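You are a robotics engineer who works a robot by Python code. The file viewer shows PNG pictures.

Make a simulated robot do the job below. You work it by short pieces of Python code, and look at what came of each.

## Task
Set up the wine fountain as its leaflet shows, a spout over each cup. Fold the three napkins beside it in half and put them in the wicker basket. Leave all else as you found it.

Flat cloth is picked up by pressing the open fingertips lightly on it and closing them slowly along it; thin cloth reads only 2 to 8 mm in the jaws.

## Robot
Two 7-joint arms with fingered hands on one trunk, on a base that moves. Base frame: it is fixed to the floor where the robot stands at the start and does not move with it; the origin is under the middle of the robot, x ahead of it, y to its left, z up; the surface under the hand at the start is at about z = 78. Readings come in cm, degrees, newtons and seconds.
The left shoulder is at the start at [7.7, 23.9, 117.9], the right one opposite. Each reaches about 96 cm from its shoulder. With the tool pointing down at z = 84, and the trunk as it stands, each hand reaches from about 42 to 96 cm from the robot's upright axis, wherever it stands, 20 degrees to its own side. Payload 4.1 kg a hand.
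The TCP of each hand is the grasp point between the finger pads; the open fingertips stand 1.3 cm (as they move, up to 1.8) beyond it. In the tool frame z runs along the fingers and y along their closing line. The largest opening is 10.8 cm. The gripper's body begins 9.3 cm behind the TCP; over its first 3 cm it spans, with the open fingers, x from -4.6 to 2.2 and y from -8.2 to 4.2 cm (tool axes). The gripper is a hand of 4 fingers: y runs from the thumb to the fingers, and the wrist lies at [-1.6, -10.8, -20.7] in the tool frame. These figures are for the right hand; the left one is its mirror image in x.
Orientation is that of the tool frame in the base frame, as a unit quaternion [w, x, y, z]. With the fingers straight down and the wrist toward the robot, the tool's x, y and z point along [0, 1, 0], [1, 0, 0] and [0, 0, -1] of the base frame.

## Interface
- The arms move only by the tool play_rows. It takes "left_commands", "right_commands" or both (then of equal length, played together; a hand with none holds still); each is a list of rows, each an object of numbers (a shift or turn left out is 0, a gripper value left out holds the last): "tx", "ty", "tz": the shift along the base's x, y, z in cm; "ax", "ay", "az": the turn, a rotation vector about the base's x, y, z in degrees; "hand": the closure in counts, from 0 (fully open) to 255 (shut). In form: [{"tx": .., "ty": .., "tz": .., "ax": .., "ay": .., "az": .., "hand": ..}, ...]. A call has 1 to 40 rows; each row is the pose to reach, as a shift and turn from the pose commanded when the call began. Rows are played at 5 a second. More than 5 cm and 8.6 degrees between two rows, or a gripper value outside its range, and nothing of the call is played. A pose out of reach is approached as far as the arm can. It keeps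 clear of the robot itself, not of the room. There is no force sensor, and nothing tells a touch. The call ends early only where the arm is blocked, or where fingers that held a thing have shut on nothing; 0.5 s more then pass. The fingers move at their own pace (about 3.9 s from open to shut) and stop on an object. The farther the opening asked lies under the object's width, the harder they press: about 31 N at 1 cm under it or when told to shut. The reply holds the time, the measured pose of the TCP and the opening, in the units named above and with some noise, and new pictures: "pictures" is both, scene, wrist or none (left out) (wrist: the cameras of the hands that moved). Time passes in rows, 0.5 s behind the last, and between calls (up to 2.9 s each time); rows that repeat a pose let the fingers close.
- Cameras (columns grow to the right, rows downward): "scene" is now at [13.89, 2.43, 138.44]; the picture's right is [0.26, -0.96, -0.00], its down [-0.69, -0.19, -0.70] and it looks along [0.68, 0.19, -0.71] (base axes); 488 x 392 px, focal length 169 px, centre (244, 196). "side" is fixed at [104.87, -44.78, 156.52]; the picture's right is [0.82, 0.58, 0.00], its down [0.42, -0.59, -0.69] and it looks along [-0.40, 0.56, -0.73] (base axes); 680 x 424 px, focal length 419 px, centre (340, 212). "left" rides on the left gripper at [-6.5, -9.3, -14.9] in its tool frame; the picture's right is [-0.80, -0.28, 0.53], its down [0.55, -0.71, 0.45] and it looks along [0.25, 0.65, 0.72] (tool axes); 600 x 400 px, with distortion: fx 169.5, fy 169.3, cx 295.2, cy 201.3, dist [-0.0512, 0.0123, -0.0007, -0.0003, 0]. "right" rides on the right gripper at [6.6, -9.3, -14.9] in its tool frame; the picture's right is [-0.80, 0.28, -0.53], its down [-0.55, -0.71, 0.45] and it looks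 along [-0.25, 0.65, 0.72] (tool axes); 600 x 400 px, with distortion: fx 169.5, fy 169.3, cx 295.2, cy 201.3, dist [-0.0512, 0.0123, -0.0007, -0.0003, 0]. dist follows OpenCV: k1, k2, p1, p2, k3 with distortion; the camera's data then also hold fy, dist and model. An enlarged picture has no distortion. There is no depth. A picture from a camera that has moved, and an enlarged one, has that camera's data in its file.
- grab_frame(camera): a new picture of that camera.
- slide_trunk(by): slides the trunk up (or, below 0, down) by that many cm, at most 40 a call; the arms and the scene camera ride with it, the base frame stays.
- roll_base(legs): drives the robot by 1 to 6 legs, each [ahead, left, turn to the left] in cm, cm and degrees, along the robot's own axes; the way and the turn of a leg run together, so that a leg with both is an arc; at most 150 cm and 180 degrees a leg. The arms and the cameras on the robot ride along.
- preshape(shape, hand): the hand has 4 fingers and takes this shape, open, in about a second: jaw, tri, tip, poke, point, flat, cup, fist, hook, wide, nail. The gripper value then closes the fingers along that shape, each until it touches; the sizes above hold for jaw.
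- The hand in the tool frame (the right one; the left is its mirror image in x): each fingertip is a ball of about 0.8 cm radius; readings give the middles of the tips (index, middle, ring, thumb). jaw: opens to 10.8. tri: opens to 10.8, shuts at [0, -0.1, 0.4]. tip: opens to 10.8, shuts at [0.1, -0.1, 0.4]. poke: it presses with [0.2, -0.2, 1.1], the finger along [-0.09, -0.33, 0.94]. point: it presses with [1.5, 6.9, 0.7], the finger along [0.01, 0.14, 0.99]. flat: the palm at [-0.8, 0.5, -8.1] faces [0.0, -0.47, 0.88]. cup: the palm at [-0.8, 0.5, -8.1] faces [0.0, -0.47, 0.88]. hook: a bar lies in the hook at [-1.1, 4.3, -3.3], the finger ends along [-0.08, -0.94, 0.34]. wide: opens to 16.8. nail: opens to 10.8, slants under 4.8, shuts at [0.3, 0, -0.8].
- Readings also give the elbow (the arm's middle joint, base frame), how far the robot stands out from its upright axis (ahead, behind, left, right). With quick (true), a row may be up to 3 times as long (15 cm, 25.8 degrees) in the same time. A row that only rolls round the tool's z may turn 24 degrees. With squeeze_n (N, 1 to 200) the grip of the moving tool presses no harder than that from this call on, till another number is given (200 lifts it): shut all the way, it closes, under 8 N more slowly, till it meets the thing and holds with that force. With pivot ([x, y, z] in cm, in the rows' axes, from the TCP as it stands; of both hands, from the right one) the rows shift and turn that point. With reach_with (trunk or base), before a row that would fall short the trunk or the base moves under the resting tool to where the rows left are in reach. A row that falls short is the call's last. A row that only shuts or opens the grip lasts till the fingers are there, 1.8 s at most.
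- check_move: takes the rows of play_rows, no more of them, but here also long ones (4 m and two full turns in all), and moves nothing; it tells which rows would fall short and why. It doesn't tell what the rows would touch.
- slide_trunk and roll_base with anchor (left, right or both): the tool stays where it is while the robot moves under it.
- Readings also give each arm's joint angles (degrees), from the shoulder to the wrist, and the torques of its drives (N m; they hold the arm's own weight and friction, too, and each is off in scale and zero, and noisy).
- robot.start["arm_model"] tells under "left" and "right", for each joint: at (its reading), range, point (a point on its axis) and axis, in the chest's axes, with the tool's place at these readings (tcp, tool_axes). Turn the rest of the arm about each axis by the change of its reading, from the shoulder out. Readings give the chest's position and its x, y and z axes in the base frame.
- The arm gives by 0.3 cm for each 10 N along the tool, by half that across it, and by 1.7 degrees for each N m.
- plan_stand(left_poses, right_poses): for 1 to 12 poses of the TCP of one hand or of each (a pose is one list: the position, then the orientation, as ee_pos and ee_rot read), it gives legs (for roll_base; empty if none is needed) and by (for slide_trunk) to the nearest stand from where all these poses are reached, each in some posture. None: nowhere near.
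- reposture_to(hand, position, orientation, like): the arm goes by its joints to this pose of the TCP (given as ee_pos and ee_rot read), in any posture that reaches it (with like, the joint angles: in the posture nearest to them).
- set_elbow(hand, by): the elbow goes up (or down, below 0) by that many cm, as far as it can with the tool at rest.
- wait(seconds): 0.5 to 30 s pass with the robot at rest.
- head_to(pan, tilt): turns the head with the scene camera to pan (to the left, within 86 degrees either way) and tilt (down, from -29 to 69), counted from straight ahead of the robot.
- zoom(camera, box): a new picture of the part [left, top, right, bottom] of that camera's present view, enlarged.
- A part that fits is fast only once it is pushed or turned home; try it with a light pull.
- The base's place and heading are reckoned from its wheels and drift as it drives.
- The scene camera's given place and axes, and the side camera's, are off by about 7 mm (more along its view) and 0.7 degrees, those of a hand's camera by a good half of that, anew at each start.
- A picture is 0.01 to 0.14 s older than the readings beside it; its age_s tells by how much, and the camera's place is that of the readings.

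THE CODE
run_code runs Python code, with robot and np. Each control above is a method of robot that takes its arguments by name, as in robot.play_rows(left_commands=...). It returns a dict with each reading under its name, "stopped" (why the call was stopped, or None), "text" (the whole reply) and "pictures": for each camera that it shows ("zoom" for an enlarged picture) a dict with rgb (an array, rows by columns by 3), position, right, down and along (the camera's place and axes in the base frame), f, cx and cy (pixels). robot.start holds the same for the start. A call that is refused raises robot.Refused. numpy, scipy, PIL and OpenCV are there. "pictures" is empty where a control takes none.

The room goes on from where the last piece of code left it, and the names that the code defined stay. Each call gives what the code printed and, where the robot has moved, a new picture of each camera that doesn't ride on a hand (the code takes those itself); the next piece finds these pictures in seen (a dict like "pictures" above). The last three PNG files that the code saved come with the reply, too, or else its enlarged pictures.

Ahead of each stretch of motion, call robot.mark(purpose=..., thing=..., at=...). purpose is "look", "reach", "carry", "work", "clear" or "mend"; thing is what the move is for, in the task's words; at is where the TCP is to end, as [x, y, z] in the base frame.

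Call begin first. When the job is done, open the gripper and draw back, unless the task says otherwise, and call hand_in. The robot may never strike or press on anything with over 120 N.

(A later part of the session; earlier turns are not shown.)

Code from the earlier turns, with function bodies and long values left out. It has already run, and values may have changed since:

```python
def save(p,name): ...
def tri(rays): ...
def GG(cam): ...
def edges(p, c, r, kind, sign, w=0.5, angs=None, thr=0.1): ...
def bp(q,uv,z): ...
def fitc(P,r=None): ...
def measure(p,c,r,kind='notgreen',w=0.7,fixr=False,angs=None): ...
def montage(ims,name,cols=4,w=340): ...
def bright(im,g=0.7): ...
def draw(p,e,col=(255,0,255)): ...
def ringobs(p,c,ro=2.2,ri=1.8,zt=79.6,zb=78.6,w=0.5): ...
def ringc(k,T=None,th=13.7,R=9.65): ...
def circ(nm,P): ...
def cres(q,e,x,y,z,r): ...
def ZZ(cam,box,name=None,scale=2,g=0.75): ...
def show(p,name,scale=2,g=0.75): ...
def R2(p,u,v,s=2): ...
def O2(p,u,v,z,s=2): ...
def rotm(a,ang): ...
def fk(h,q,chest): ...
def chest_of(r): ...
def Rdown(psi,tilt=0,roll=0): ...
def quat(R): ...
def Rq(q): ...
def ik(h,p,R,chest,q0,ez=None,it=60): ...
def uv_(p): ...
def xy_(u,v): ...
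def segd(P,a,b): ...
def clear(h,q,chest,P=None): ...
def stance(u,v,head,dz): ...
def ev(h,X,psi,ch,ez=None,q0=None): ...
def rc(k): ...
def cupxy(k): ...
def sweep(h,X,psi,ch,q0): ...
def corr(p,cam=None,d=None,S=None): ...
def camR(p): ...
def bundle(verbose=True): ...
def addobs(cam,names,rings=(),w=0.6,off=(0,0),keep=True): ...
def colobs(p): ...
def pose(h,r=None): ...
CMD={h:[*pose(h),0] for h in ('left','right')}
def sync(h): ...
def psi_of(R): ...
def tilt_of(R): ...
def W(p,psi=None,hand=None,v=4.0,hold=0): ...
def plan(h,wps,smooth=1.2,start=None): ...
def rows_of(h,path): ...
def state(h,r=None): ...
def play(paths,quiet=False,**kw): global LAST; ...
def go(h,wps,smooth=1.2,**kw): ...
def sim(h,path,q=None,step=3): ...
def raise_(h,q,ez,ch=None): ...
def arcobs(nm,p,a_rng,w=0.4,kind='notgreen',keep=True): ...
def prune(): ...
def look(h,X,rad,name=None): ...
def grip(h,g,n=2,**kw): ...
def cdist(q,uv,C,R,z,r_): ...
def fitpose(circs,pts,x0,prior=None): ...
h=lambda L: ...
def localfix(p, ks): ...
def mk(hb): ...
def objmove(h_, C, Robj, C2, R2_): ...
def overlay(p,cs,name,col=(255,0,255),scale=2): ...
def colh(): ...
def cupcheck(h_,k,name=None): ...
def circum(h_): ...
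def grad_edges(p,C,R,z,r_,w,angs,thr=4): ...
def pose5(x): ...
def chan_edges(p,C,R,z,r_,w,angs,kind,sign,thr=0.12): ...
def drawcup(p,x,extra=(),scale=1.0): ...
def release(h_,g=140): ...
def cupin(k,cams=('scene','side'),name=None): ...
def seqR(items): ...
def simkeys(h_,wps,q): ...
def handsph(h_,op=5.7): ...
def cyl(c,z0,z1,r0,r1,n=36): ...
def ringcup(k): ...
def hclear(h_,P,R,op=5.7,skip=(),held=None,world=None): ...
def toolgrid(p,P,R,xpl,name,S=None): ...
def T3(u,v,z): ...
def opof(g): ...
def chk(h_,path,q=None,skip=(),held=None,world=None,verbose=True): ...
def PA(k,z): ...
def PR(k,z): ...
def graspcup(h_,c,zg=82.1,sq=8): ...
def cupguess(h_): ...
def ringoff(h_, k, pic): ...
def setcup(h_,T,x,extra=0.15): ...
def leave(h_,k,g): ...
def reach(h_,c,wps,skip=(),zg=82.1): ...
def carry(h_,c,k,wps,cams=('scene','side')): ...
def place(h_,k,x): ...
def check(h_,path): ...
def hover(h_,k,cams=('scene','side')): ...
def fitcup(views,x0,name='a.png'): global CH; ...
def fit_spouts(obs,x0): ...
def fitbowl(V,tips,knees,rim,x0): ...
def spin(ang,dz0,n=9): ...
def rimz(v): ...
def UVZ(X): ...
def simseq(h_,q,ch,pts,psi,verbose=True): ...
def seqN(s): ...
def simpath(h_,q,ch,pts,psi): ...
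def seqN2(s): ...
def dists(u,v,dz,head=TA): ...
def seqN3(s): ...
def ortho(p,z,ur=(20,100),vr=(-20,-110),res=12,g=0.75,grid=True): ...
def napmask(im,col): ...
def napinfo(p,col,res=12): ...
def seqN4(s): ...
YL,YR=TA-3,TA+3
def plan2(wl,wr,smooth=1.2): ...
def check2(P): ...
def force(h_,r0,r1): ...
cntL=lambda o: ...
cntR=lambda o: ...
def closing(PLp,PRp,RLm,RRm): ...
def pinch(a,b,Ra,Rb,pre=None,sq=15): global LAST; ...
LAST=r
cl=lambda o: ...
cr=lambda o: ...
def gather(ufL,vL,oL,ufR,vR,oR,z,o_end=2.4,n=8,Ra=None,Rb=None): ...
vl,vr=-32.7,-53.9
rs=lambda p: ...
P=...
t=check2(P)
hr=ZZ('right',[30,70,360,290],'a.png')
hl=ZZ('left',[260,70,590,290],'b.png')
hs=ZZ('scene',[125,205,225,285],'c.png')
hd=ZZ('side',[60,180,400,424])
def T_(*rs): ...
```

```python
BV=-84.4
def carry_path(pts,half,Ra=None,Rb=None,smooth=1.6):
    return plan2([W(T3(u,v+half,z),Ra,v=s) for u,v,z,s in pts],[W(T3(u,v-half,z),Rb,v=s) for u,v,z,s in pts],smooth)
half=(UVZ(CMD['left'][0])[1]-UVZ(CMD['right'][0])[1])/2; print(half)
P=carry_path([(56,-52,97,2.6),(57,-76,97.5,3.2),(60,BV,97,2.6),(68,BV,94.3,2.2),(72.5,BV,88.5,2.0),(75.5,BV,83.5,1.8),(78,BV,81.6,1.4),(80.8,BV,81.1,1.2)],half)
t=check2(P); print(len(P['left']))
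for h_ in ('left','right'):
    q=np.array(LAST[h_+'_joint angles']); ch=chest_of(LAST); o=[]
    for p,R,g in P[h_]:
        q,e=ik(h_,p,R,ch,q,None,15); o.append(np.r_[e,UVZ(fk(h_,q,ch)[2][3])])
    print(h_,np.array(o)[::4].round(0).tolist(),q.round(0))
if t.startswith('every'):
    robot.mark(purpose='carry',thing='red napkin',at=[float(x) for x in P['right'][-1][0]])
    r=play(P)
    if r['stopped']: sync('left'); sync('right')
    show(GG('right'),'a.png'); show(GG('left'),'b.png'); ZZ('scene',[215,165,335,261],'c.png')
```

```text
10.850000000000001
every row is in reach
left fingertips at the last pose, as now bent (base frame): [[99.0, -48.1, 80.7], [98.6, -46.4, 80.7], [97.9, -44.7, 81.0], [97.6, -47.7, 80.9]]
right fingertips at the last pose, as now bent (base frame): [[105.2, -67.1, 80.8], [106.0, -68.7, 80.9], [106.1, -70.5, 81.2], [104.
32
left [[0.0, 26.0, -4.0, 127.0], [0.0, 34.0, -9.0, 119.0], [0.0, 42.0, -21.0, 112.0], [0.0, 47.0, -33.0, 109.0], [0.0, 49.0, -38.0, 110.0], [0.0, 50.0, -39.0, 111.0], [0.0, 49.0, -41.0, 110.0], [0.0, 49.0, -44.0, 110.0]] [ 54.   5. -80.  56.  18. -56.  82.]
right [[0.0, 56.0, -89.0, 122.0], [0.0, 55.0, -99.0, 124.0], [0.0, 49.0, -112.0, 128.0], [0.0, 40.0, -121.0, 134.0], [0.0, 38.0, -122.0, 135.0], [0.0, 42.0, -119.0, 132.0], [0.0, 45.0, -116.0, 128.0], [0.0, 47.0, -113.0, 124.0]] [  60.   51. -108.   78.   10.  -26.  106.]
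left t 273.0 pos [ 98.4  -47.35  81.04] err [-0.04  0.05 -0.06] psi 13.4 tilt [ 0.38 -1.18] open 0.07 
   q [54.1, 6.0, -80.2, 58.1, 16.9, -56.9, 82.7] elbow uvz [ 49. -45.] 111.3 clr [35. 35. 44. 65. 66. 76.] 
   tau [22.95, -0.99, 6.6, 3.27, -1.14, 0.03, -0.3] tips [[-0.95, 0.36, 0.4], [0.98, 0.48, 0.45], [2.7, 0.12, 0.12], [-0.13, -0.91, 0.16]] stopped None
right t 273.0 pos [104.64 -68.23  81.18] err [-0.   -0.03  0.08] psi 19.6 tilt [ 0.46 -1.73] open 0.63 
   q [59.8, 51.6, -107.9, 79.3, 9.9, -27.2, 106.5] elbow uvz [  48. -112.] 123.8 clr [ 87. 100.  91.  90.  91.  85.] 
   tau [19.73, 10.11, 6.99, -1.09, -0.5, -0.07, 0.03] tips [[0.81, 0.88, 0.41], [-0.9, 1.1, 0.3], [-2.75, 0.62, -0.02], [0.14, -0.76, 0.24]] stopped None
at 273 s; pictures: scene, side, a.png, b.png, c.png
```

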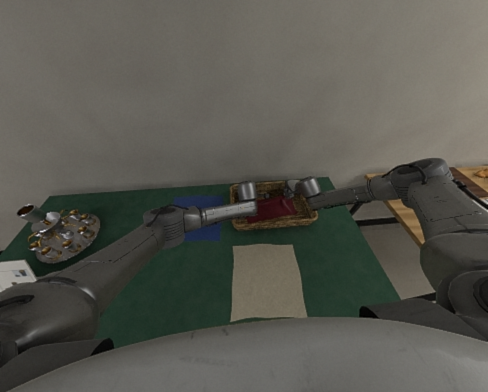

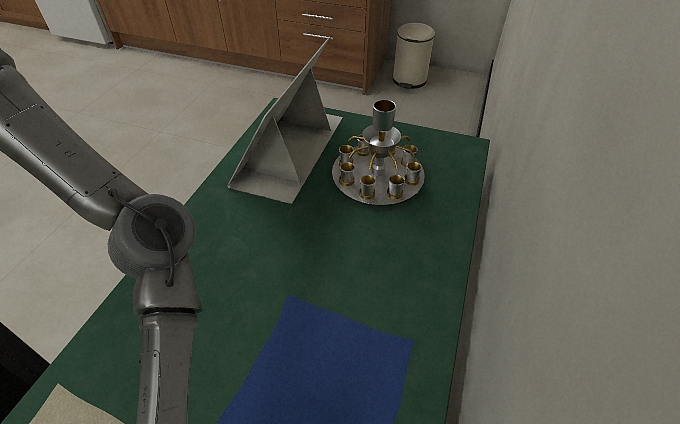

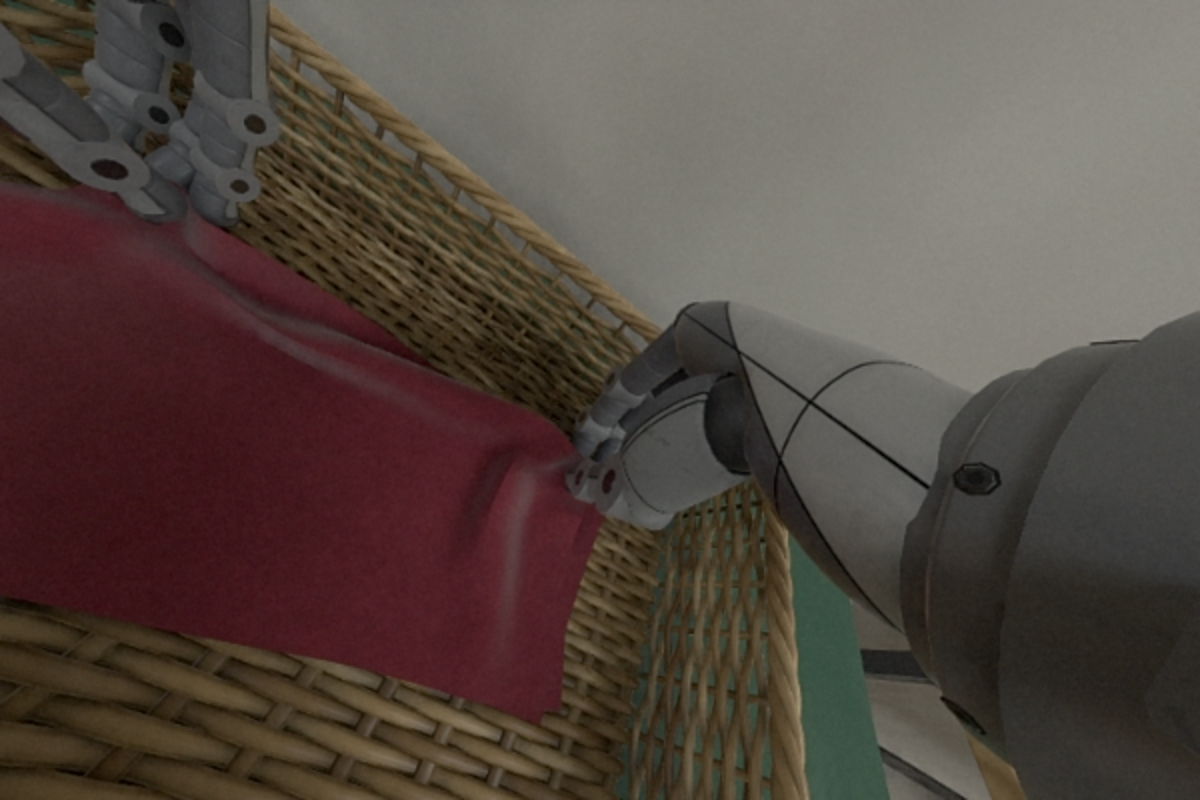

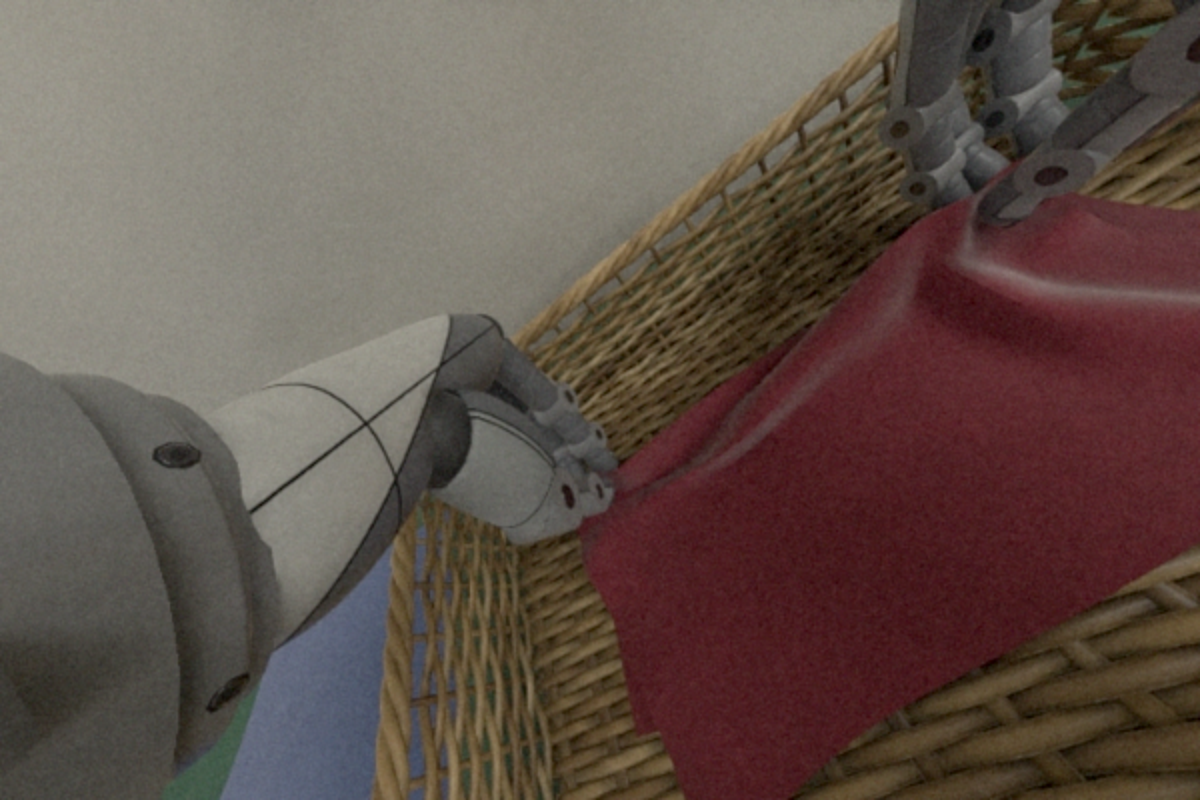

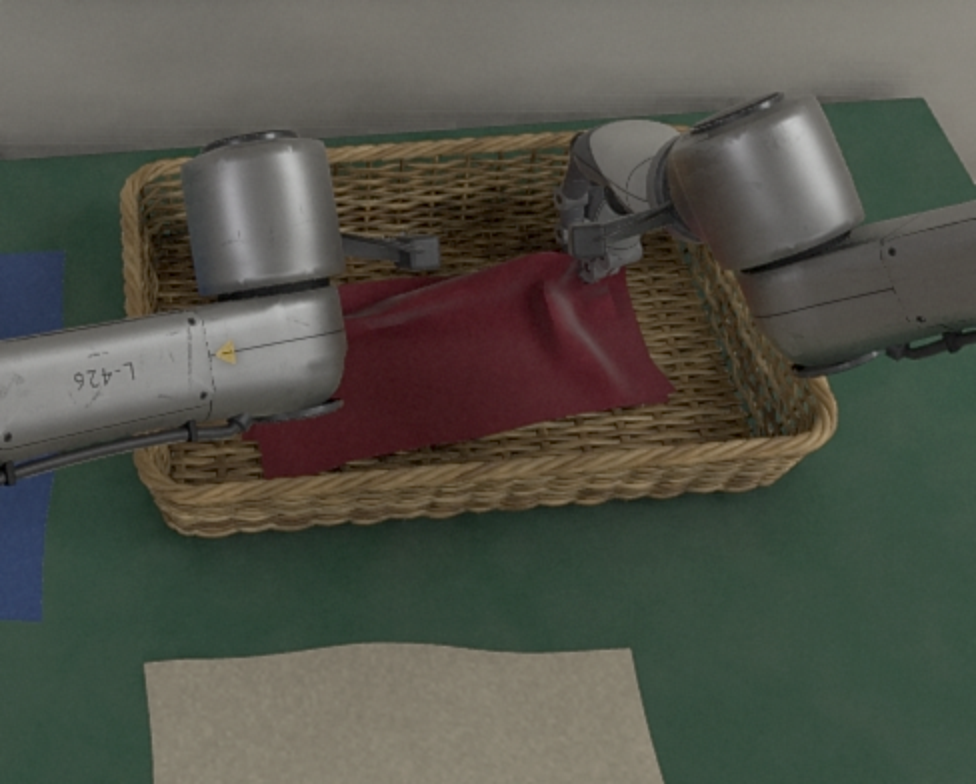

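```python
def bview(name='a.png',z=79.2):
    pC=ZZ('scene',[215,165,335,261]); pL_=GG('left'); pR_=GG('right')
    ims=[ortho(p,z,(62,89),(-64,-104),16,g=0.6) for p in (pC,pL_,pR_)]
    ims.append(np.maximum(ims[1],ims[2])//2+np.minimum(ims[1],ims[2])//2)
    save(np.vstack([np.hstack(ims[:2]),np.hstack(ims[2:])]),name)
bview()
```

```text
at 273 s; pictures: a.png
```

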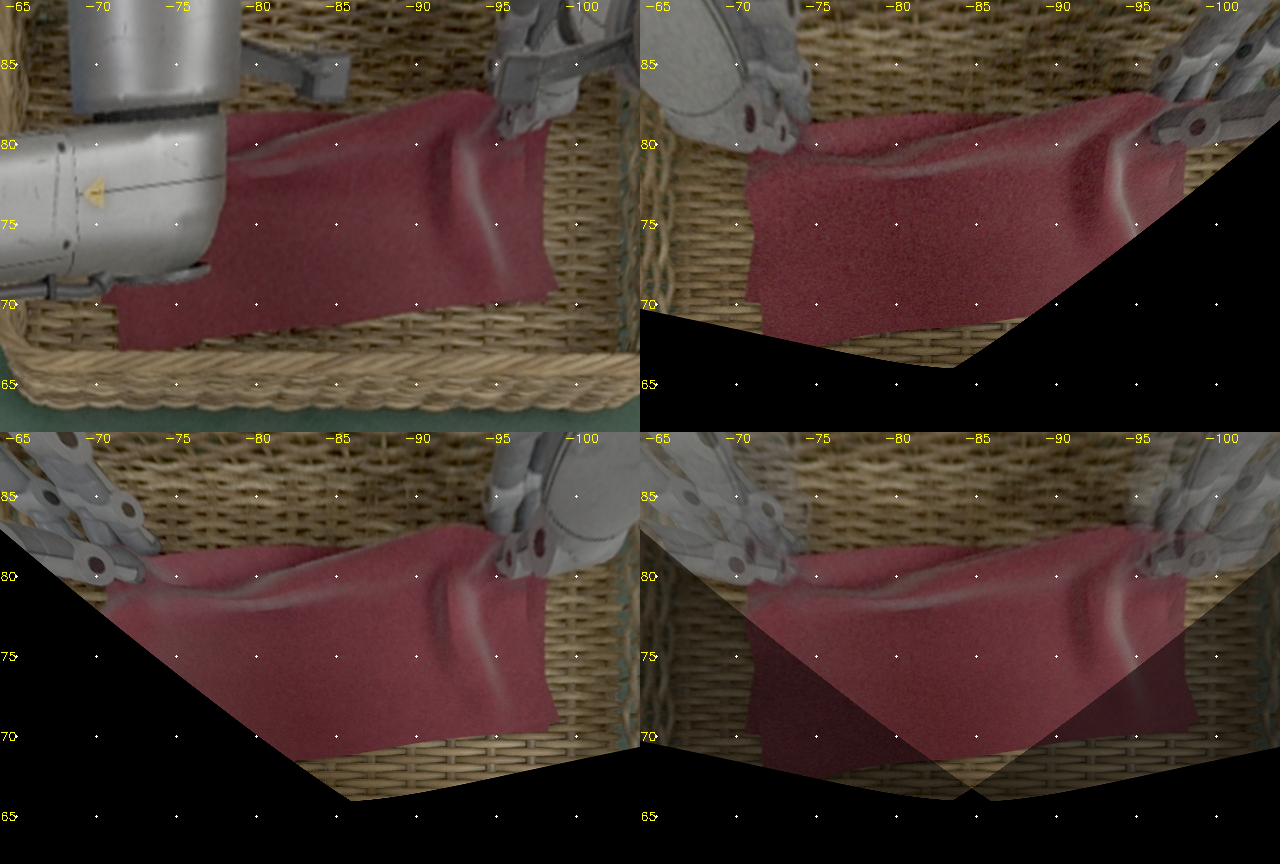

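```python
robot.mark(purpose='mend',thing='red napkin',at=[float(x) for x in T3(81,-73.6,80.3)])
Ra=Rdown(YL,-1.5); v0=-73.7
P=[(T3(81.1,v0,81.1),Ra,cl(1.4)),(T3(81.2,v0,81.2),Ra,cl(1.4)),(T3(81.2,v0,81.8),Ra,cl(1.8)),(T3(81.0,v0,82.5),Ra,cl(2.4)),(T3(80.6,v0,82.8),Ra,cl(5.3)),(T3(80.2,v0,82.8),Ra,cl(5.3)),(T3(79.8,v0,82.8),Ra,cl(5.3)),(T3(79.4,v0,82.6),Ra,cl(5.3)),(T3(79.2,v0,82.2),Ra,cl(5.3)),(T3(79.2,v0,81.6),Ra,cl(5.3))]
r=play({'left':P}); r1=r
if r['stopped']: sync('left'); sync('right')
else:
    r=play({'left':[(T3(79.2,v0,z),Ra,cl(5.3)) for z in (81.0,80.5,80.2)]}); print(force('left',r1,r))
bview(); ZZ('right',[0,20,360,260],'b.png')
```

```text
left t 275.5 pos [ 96.94 -47.96  81.58] err [-0.01  0.04 -0.02] psi 13.4 tilt [ 0.51 -1.57] open 4.95 
   q [52.6, 7.4, -79.5, 63.2, 14.4, -60.4, 83.8] elbow uvz [ 49. -44.] 110.6 clr [34. 34. 44. 65. 66. 76.] 
   tau [21.78, -0.8, 7.08, 4.33, -1.38, -0.06, -0.22] tips [[-0.81, 3.45, 0.37], [0.99, 3.36, 0.39], [2.7, 3.46, 0.01], [0.36, -3.47, 0.29]] stopped None
left t 276.6 pos [ 96.89 -47.97  80.24] err [-0.06  0.03  0.04] psi 13.4 tilt [ 0.49 -1.41] open 5.15 
   q [51.9, 6.3, -79.9, 60.4, 13.8, -58.4, 83.9] elbow uvz [ 49. -45.] 110.2 clr [34. 35. 44. 65. 66. 76.] 
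   tau [21.53, -1.5, 6.28, 3.48, -1.19, 0.11, -0.23] tips [[-0.81, 3.45, 0.37], [0.99, 3.36, 0.39], [2.7, 3.46, 0.01], [0.36, -3.47, 0.29]] stopped None
[ 1.5 -1.2 -2.7]
at 277 s; pictures: scene, side, a.png, b.png
```

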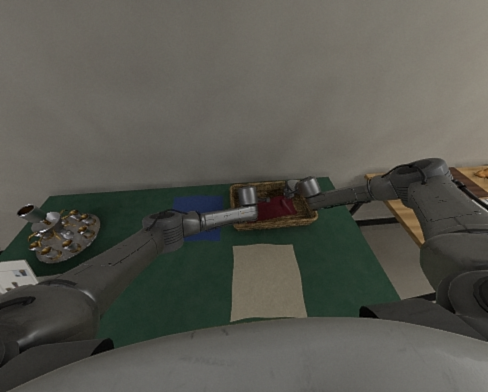

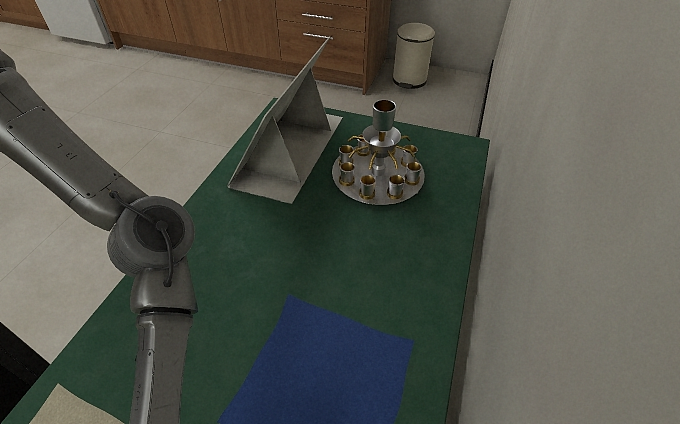

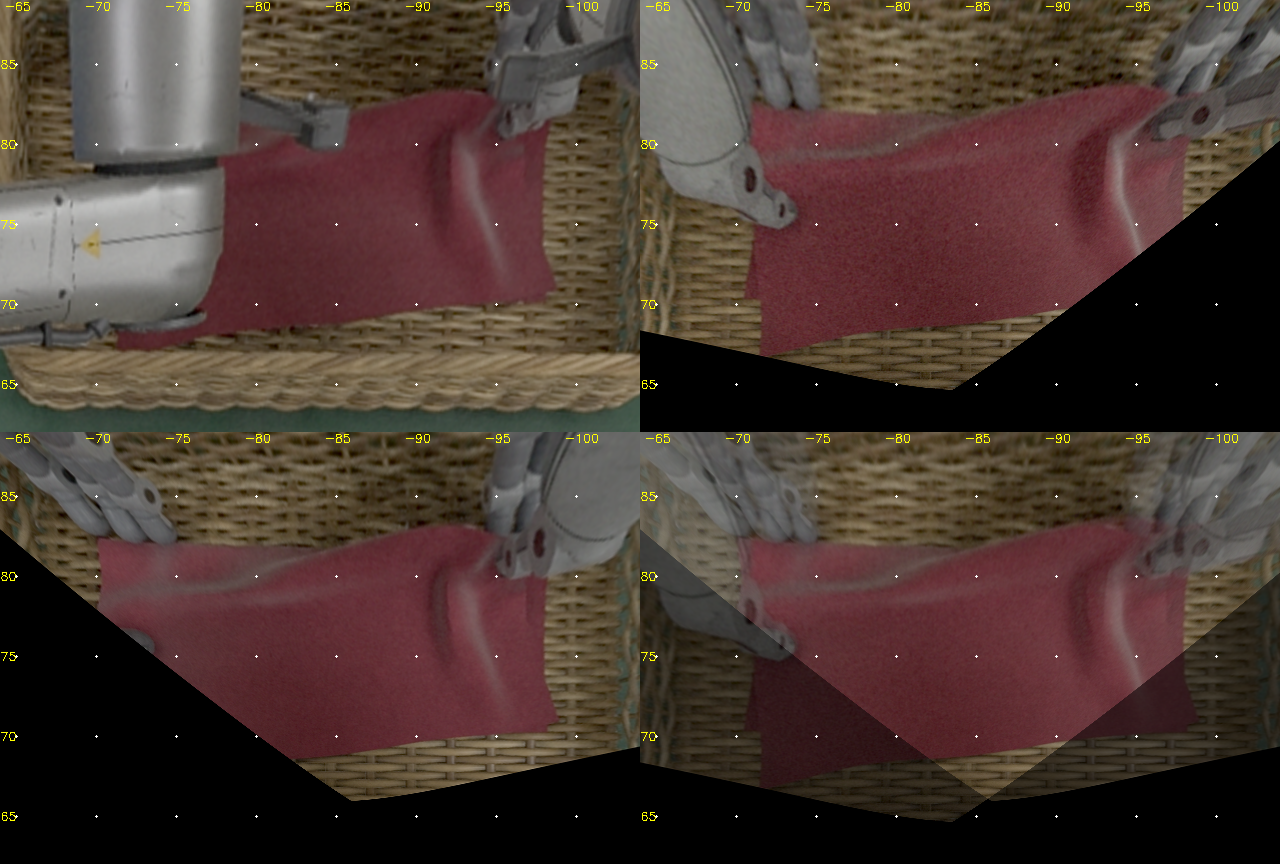

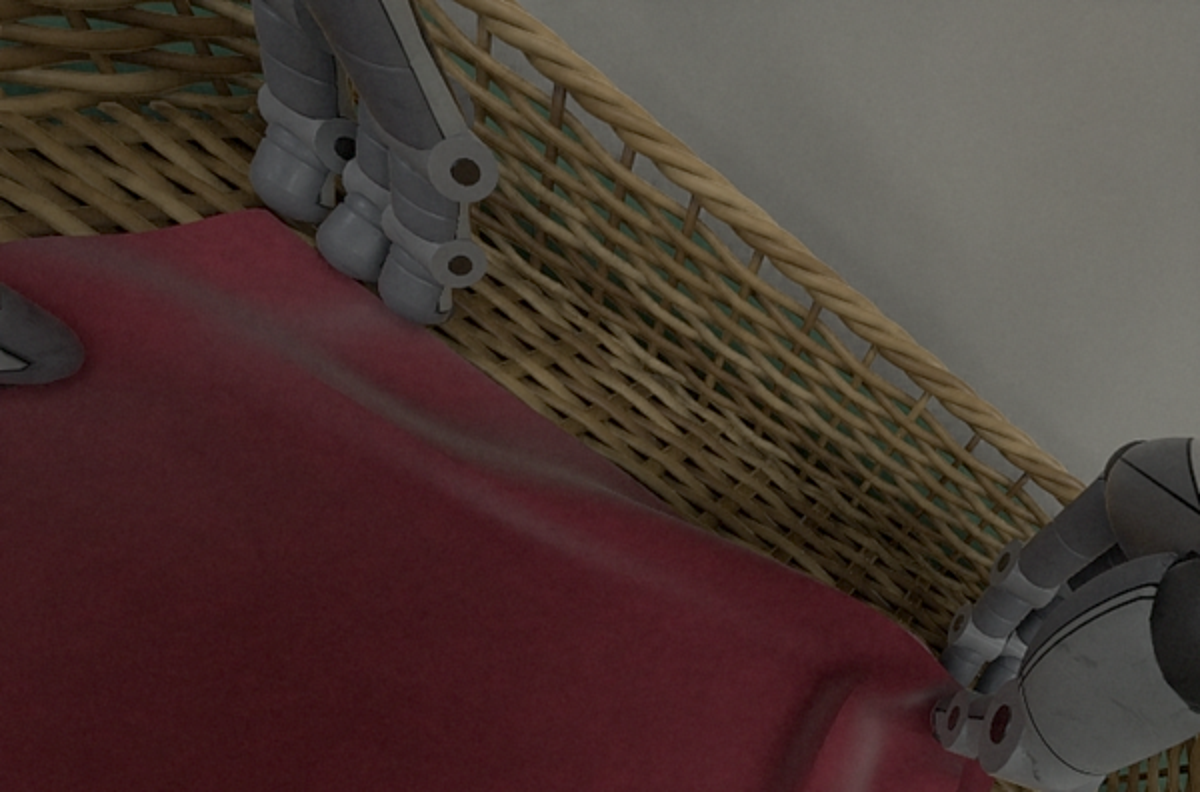

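```python
n=7
P=[(T3(79.2+2.3*i/n,v0,80.1),Ra,cl(5.3-2.3*i/n)) for i in range(1,n+1)]
r=play({'left':P})
if r['stopped']: sync('left'); sync('right')
print(force('left',r1,r))
bview(); ZZ('right',[0,20,360,260],'b.png')
```

```text
left t 278.5 pos [ 99.15 -47.27  80.07] err [-0.01  0.07 -0.03] psi 13.4 tilt [ 0.51 -1.57] open 2.51 
   q [54.2, 4.3, -80.7, 53.5, 16.7, -54.1, 82.6] elbow uvz [ 49. -46.] 111.2 clr [36. 36. 45. 66. 66. 76.] 
   tau [21.46, -0.48, 6.0, 3.45, -0.99, -0.04, -0.23] tips [[-0.82, 1.72, 0.23], [0.98, 1.9, 0.29], [2.77, 1.5, 0.01], [0.0, -1.47, 0.27]] stopped None
[ 1.4 -0.4 -3.1]
at 279 s; pictures: scene, side, a.png, b.png
```

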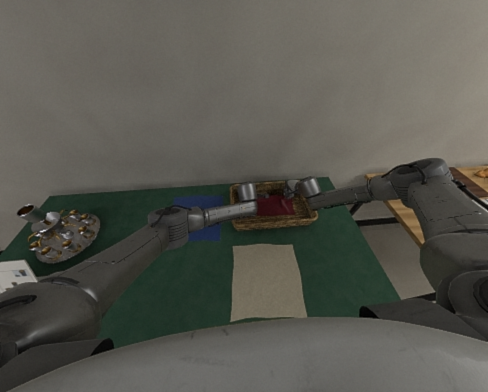

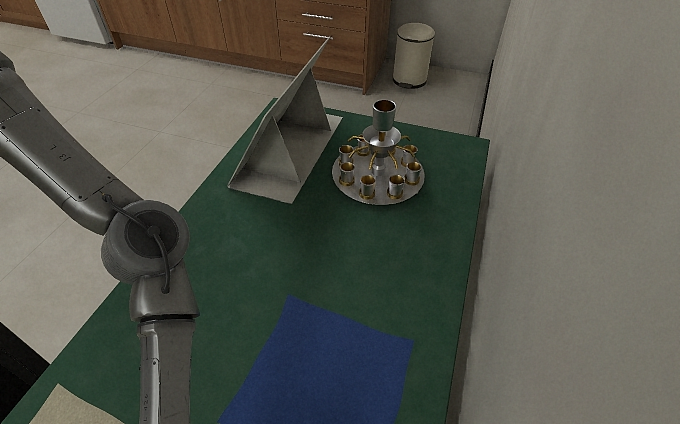

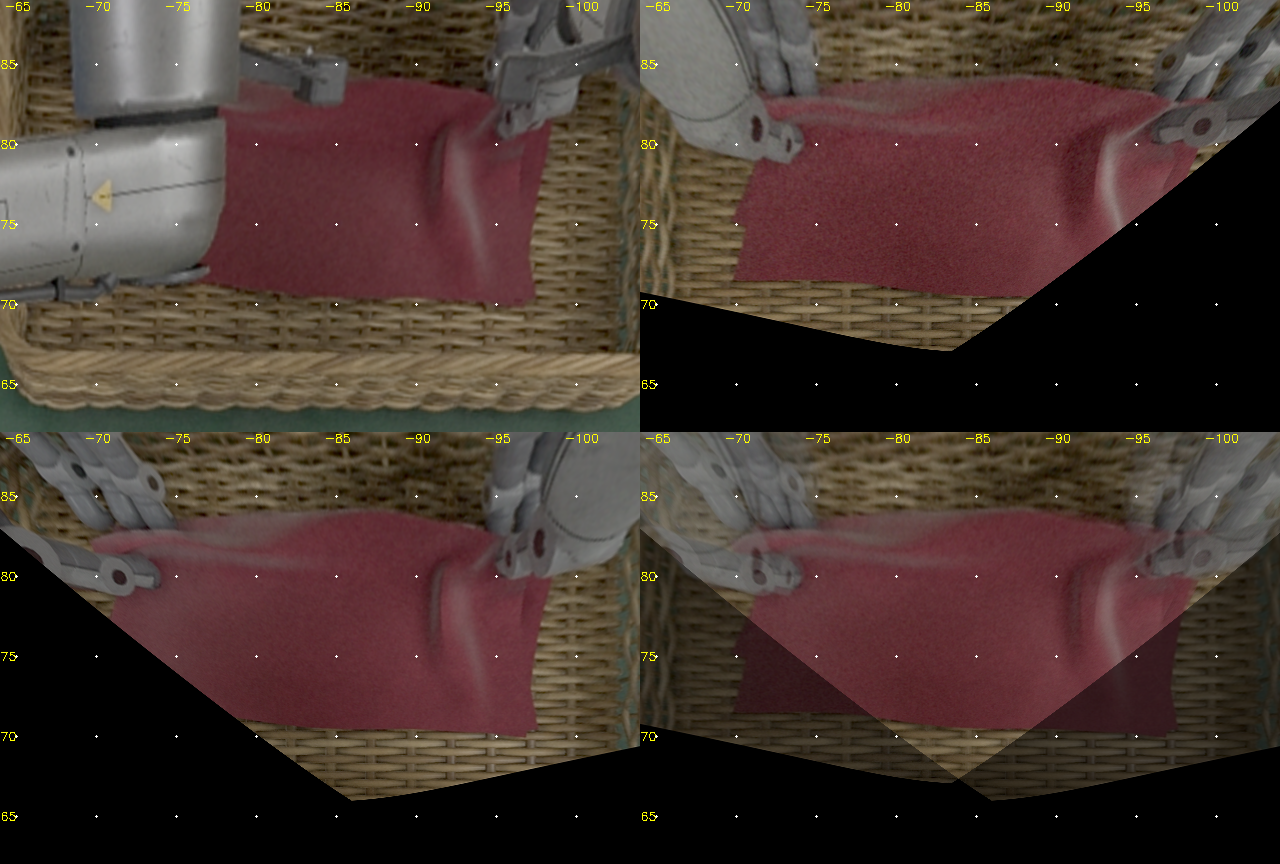

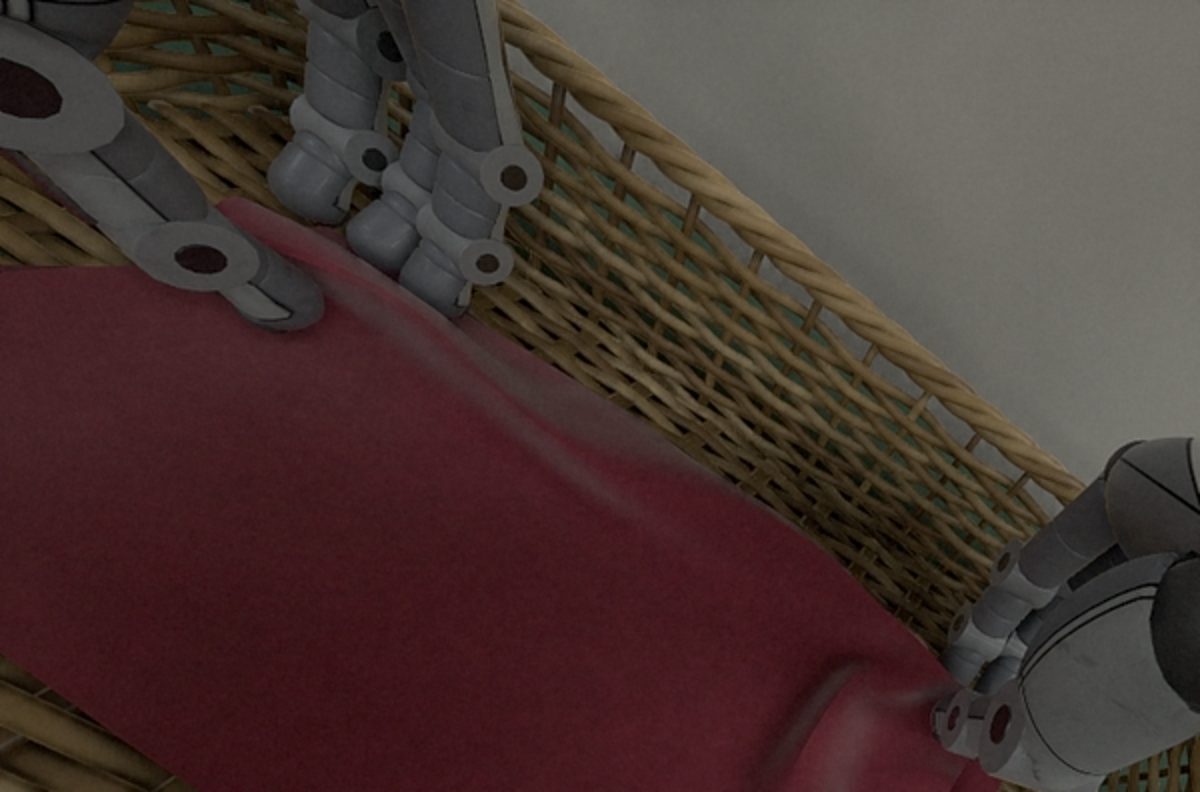

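```python
Rt=Rdown(YL,-6); v0=-73.3; c45=cl(4.5)
robot.mark(purpose='mend',thing='red napkin',at=[float(x) for x in T3(77.7,v0,80.2)])
P=plan('left',[W(T3(81.3,-73.7,82.0),v=1.0),W(T3(76.0,v0,82.4),Rt,hand=c45,v=1.3),W(T3(75.6,v0,81.0),v=0.8),W(T3(75.6,v0,80.2),v=0.45,hold=0.6),W(T3(77.8,v0,80.2),v=0.55)],smooth=1.0)
r=play({'left':P})
if r['stopped']: sync('left'); sync('right')
print(force('left',r1,r))
bview(); show(GG('left'),'b.png')
```

```text
left t 282.2 pos [ 95.42 -48.03  80.42] err [-0.08 -0.01  0.22] psi 13.5 tilt [ 1.33 -5.72] open 4.32 
   q [49.4, 8.5, -81.3, 65.7, 6.1, -60.6, 89.2] elbow uvz [ 48. -43.] 109.0 clr [32. 33. 42. 64. 65. 75.] 
   tau [18.86, -0.01, 5.92, 2.78, -1.0, -0.03, -0.23] tips [[-0.92, 2.88, 0.49], [1.01, 2.98, 0.37], [2.72, 2.98, -0.03], [0.13, -2.97, 0.31]] stopped None
[ 2.8 -0.7 -6.2]
at 282 s; pictures: scene, side, a.png, b.png
```

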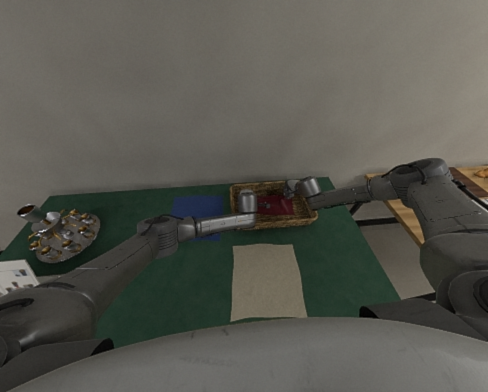

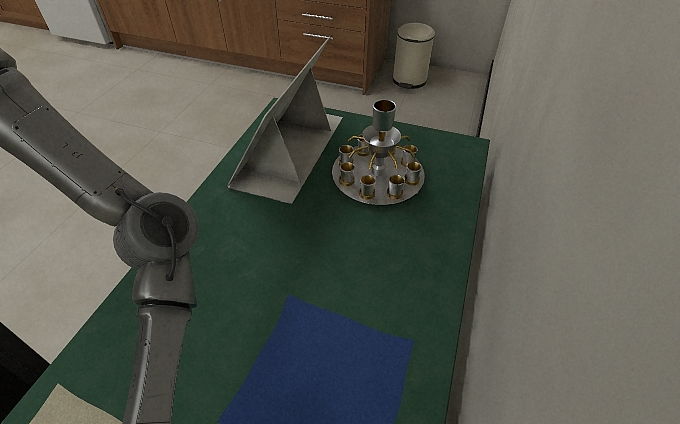

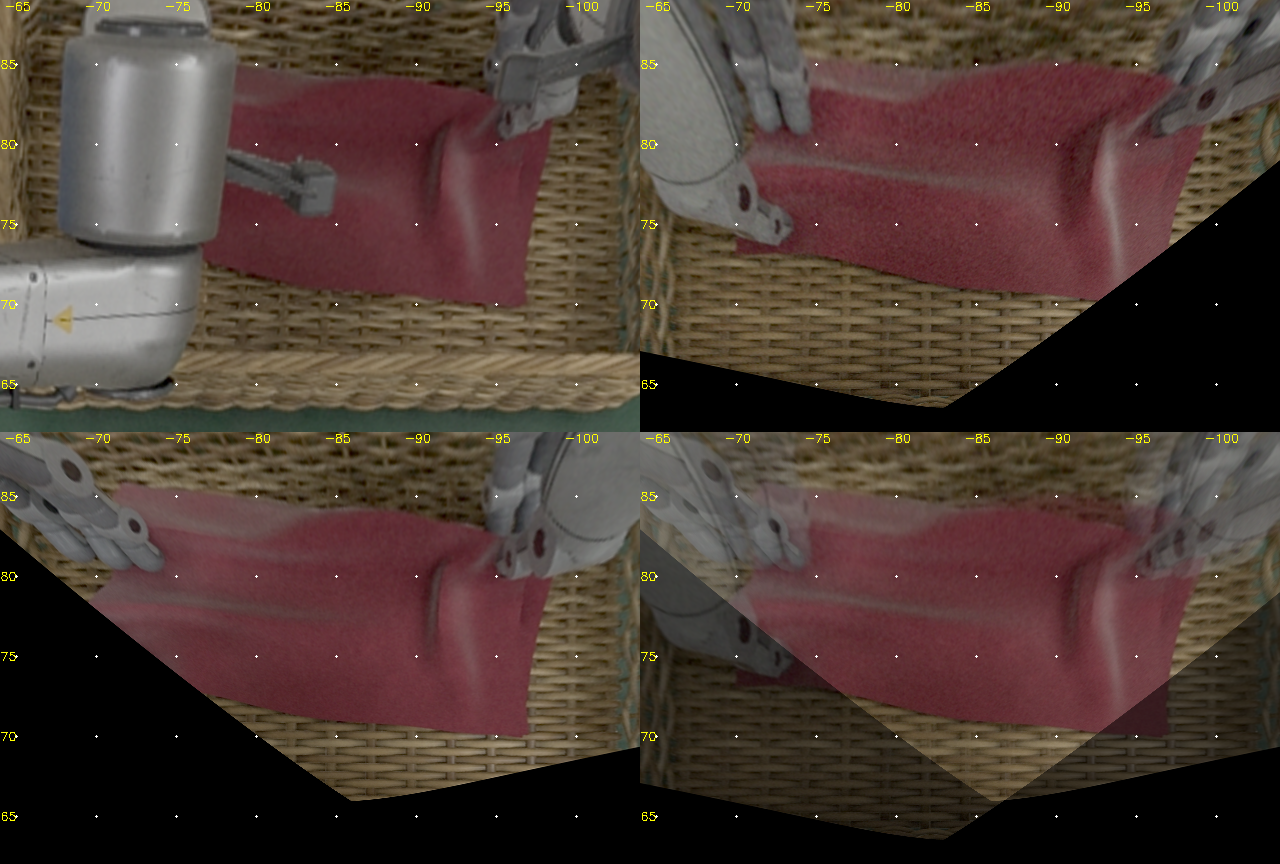

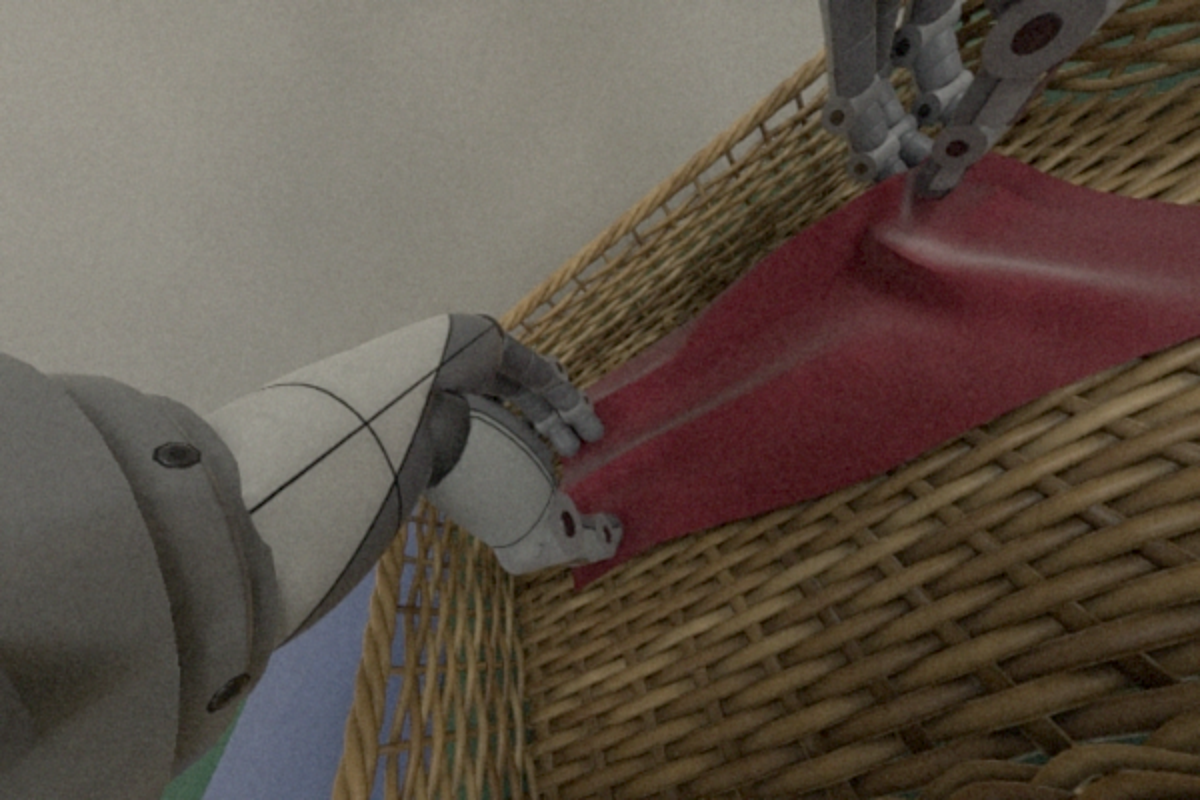

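```python
P=plan('left',[W(T3(77.8,v0,81.4),v=0.7),W(T3(79.6,v0,81.5),v=1.0),W(T3(79.8,v0,80.4),v=0.55,hold=0.6),W(T3(76.0,v0,80.4),v=0.65),W(T3(76.0,v0,82.6),v=1.0)],smooth=1.0)
r=play({'left':P})
if r['stopped']: sync('left'); sync('right')
bview(); ZZ('left',[260,150,440,330],'b.png')
```

```text
left t 285.9 pos [ 93.73 -48.5   82.57] err [-0.04  0.03 -0.03] psi 13.7 tilt [ 1.54 -6.02] open 4.29 
   q [49.3, 11.0, -81.3, 73.7, 5.7, -66.2, 89.9] elbow uvz [ 48. -41.] 109.3 clr [31. 31. 41. 63. 64. 74.] 
   tau [21.41, -1.32, 7.52, 4.26, -1.3, 0.0, -0.27] tips [[-0.92, 2.88, 0.49], [1.01, 2.98, 0.37], [2.72, 2.98, -0.03], [0.29, -3.06, 0.27]] stopped None
at 286 s; pictures: scene, side, a.png, b.png
```

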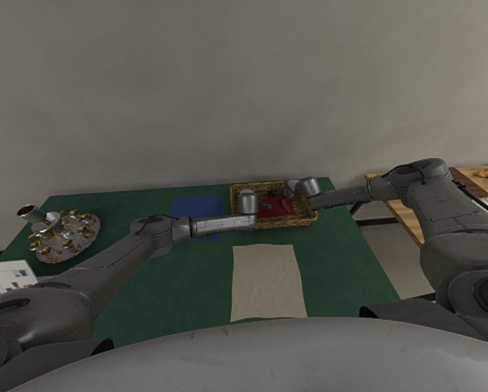

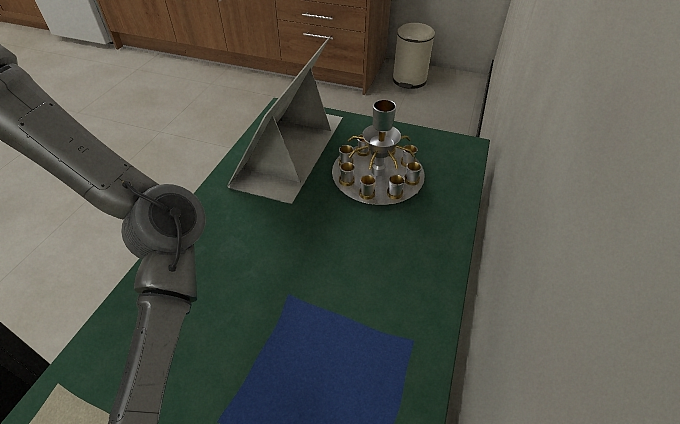

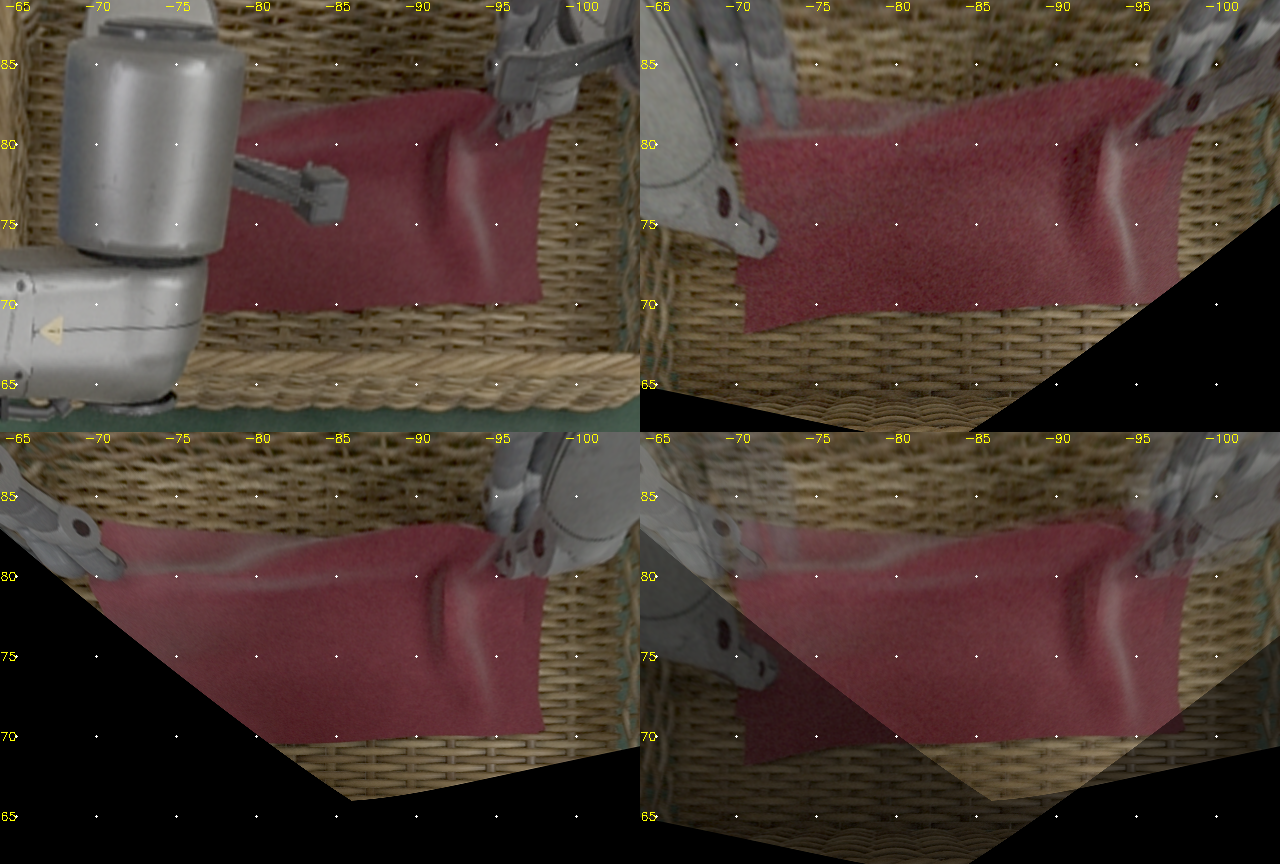

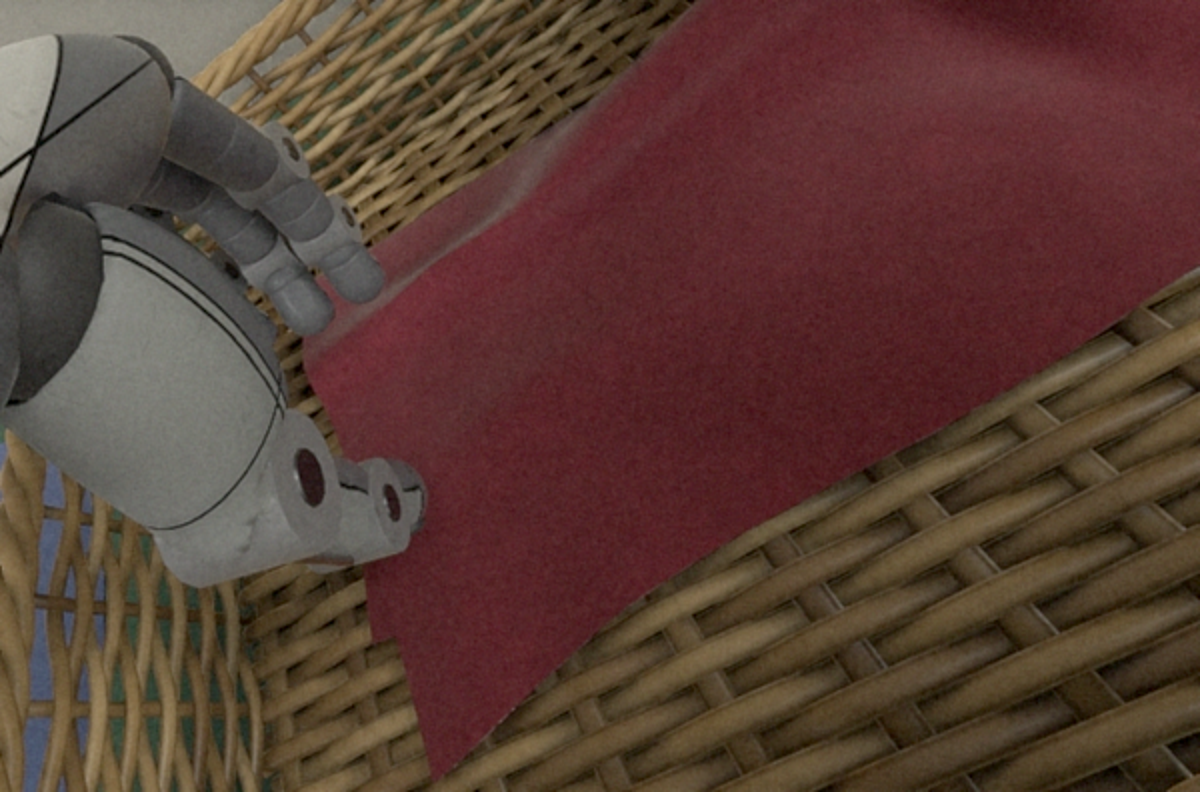

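```python
v0=-72.8
P=plan('left',[W(T3(72.6,v0,81.7),v=1.3),W(T3(72.4,v0,80.25),v=0.55,hold=0.6),W(T3(74.9,v0,80.25),v=0.55),W(T3(75.3,v0,82.4),v=0.9)],smooth=1.0)
r=play({'left':P})
if r['stopped']: sync('left'); sync('right')
robot.mark(purpose='clear',thing='red napkin',at=[float(x) for x in T3(81,-95.2,84)])
pr_=UVZ(CMD['right'][0]); Rb=CMD['right'][1]
P={'right':[(T3(pr_[0]+0.5,pr_[1],81.1),Rb,cr(1.8)),(T3(pr_[0]+0.9,pr_[1],81.1),Rb,cr(2.3)),(T3(pr_[0]+1.1,pr_[1],81.2),Rb,cr(2.8)),(T3(pr_[0]+1.3,pr_[1],81.7),Rb,cr(3.2)),(T3(pr_[0]+1.2,pr_[1],82.8),Rb,cr(3.4)),(T3(pr_[0]+0.6,pr_[1],84.5),Rb,cr(3.4)),(T3(pr_[0]-0.5,pr_[1],86.5),Rb,cr(3.4))]}
P['left']=plan('left',[W(T3(79,-73.2,86.5),Rdown(YL,-1.2),hand=cl(3.4),v=0.95)],smooth=1.0)
r=play(P)
if r['stopped']: sync('left'); sync('right')
bview(); ZZ('left',[260,100,600,400],'b.png'); ZZ('right',[0,100,340,400],'c.png')
```

```text
left t 289.2 pos [ 92.95 -48.2   82.34] err [-0.01  0.05 -0.06] psi 13.7 tilt [ 1.54 -6.02] open 4.42 
   q [48.9, 12.1, -81.9, 75.5, 5.3, -66.8, 90.7] elbow uvz [ 48. -40.] 109.1 clr [30. 30. 40. 63. 63. 73.] 
   tau [20.23, -0.71, 7.74, 4.78, -1.35, -0.1, -0.29] tips [[-0.92, 2.88, 0.49], [1.01, 2.98, 0.37], [2.72, 2.98, -0.03], [0.15, -3.01, 0.26]] stopped None
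right t 291.8 pos [104.19 -68.3   86.63] err [ 0.04 -0.01  0.13] psi 19.6 tilt [ 0.62 -1.7 ] open 3.3 
   q [66.2, 56.7, -110.9, 88.9, 13.8, -30.4, 105.5] elbow uvz [  48. -114.] 128.6 clr [ 87. 102.  91.  90.  91.  85.] 
   tau [20.53, 10.11, 7.43, -0.82, -0.58, -0.24, 0.05] tips [[0.81, 2.41, 0.43], [-0.99, 2.42, 0.39], [-2.71, 2.43, -0.03], [-0.24, -2.46, 0.31]] stopped None
left t 291.8 pos [ 96.56 -47.52  86.5 ] err [-0.06  0.06  0.  ] psi 13.5 tilt [ 0.38 -1.18] open 3.46 
   q [54.6, 11.4, -77.2, 73.1, 17.1, -67.3, 82.5] elbow uvz [ 50. -42.] 112.4 clr [32. 32. 42. 64. 65. 75.] 
   tau [22.43, -0.02, 7.96, 3.93, -1.33, 0.12, -0.26] tips [[-0.87, 2.42, 0.4], [0.94, 2.48, 0.42], [2.69, 2.49, 0.01], [0.2, -2.52, 0.33]] stopped None
at 292 s; pictures: scene, side, a.png, b.png, c.png
```

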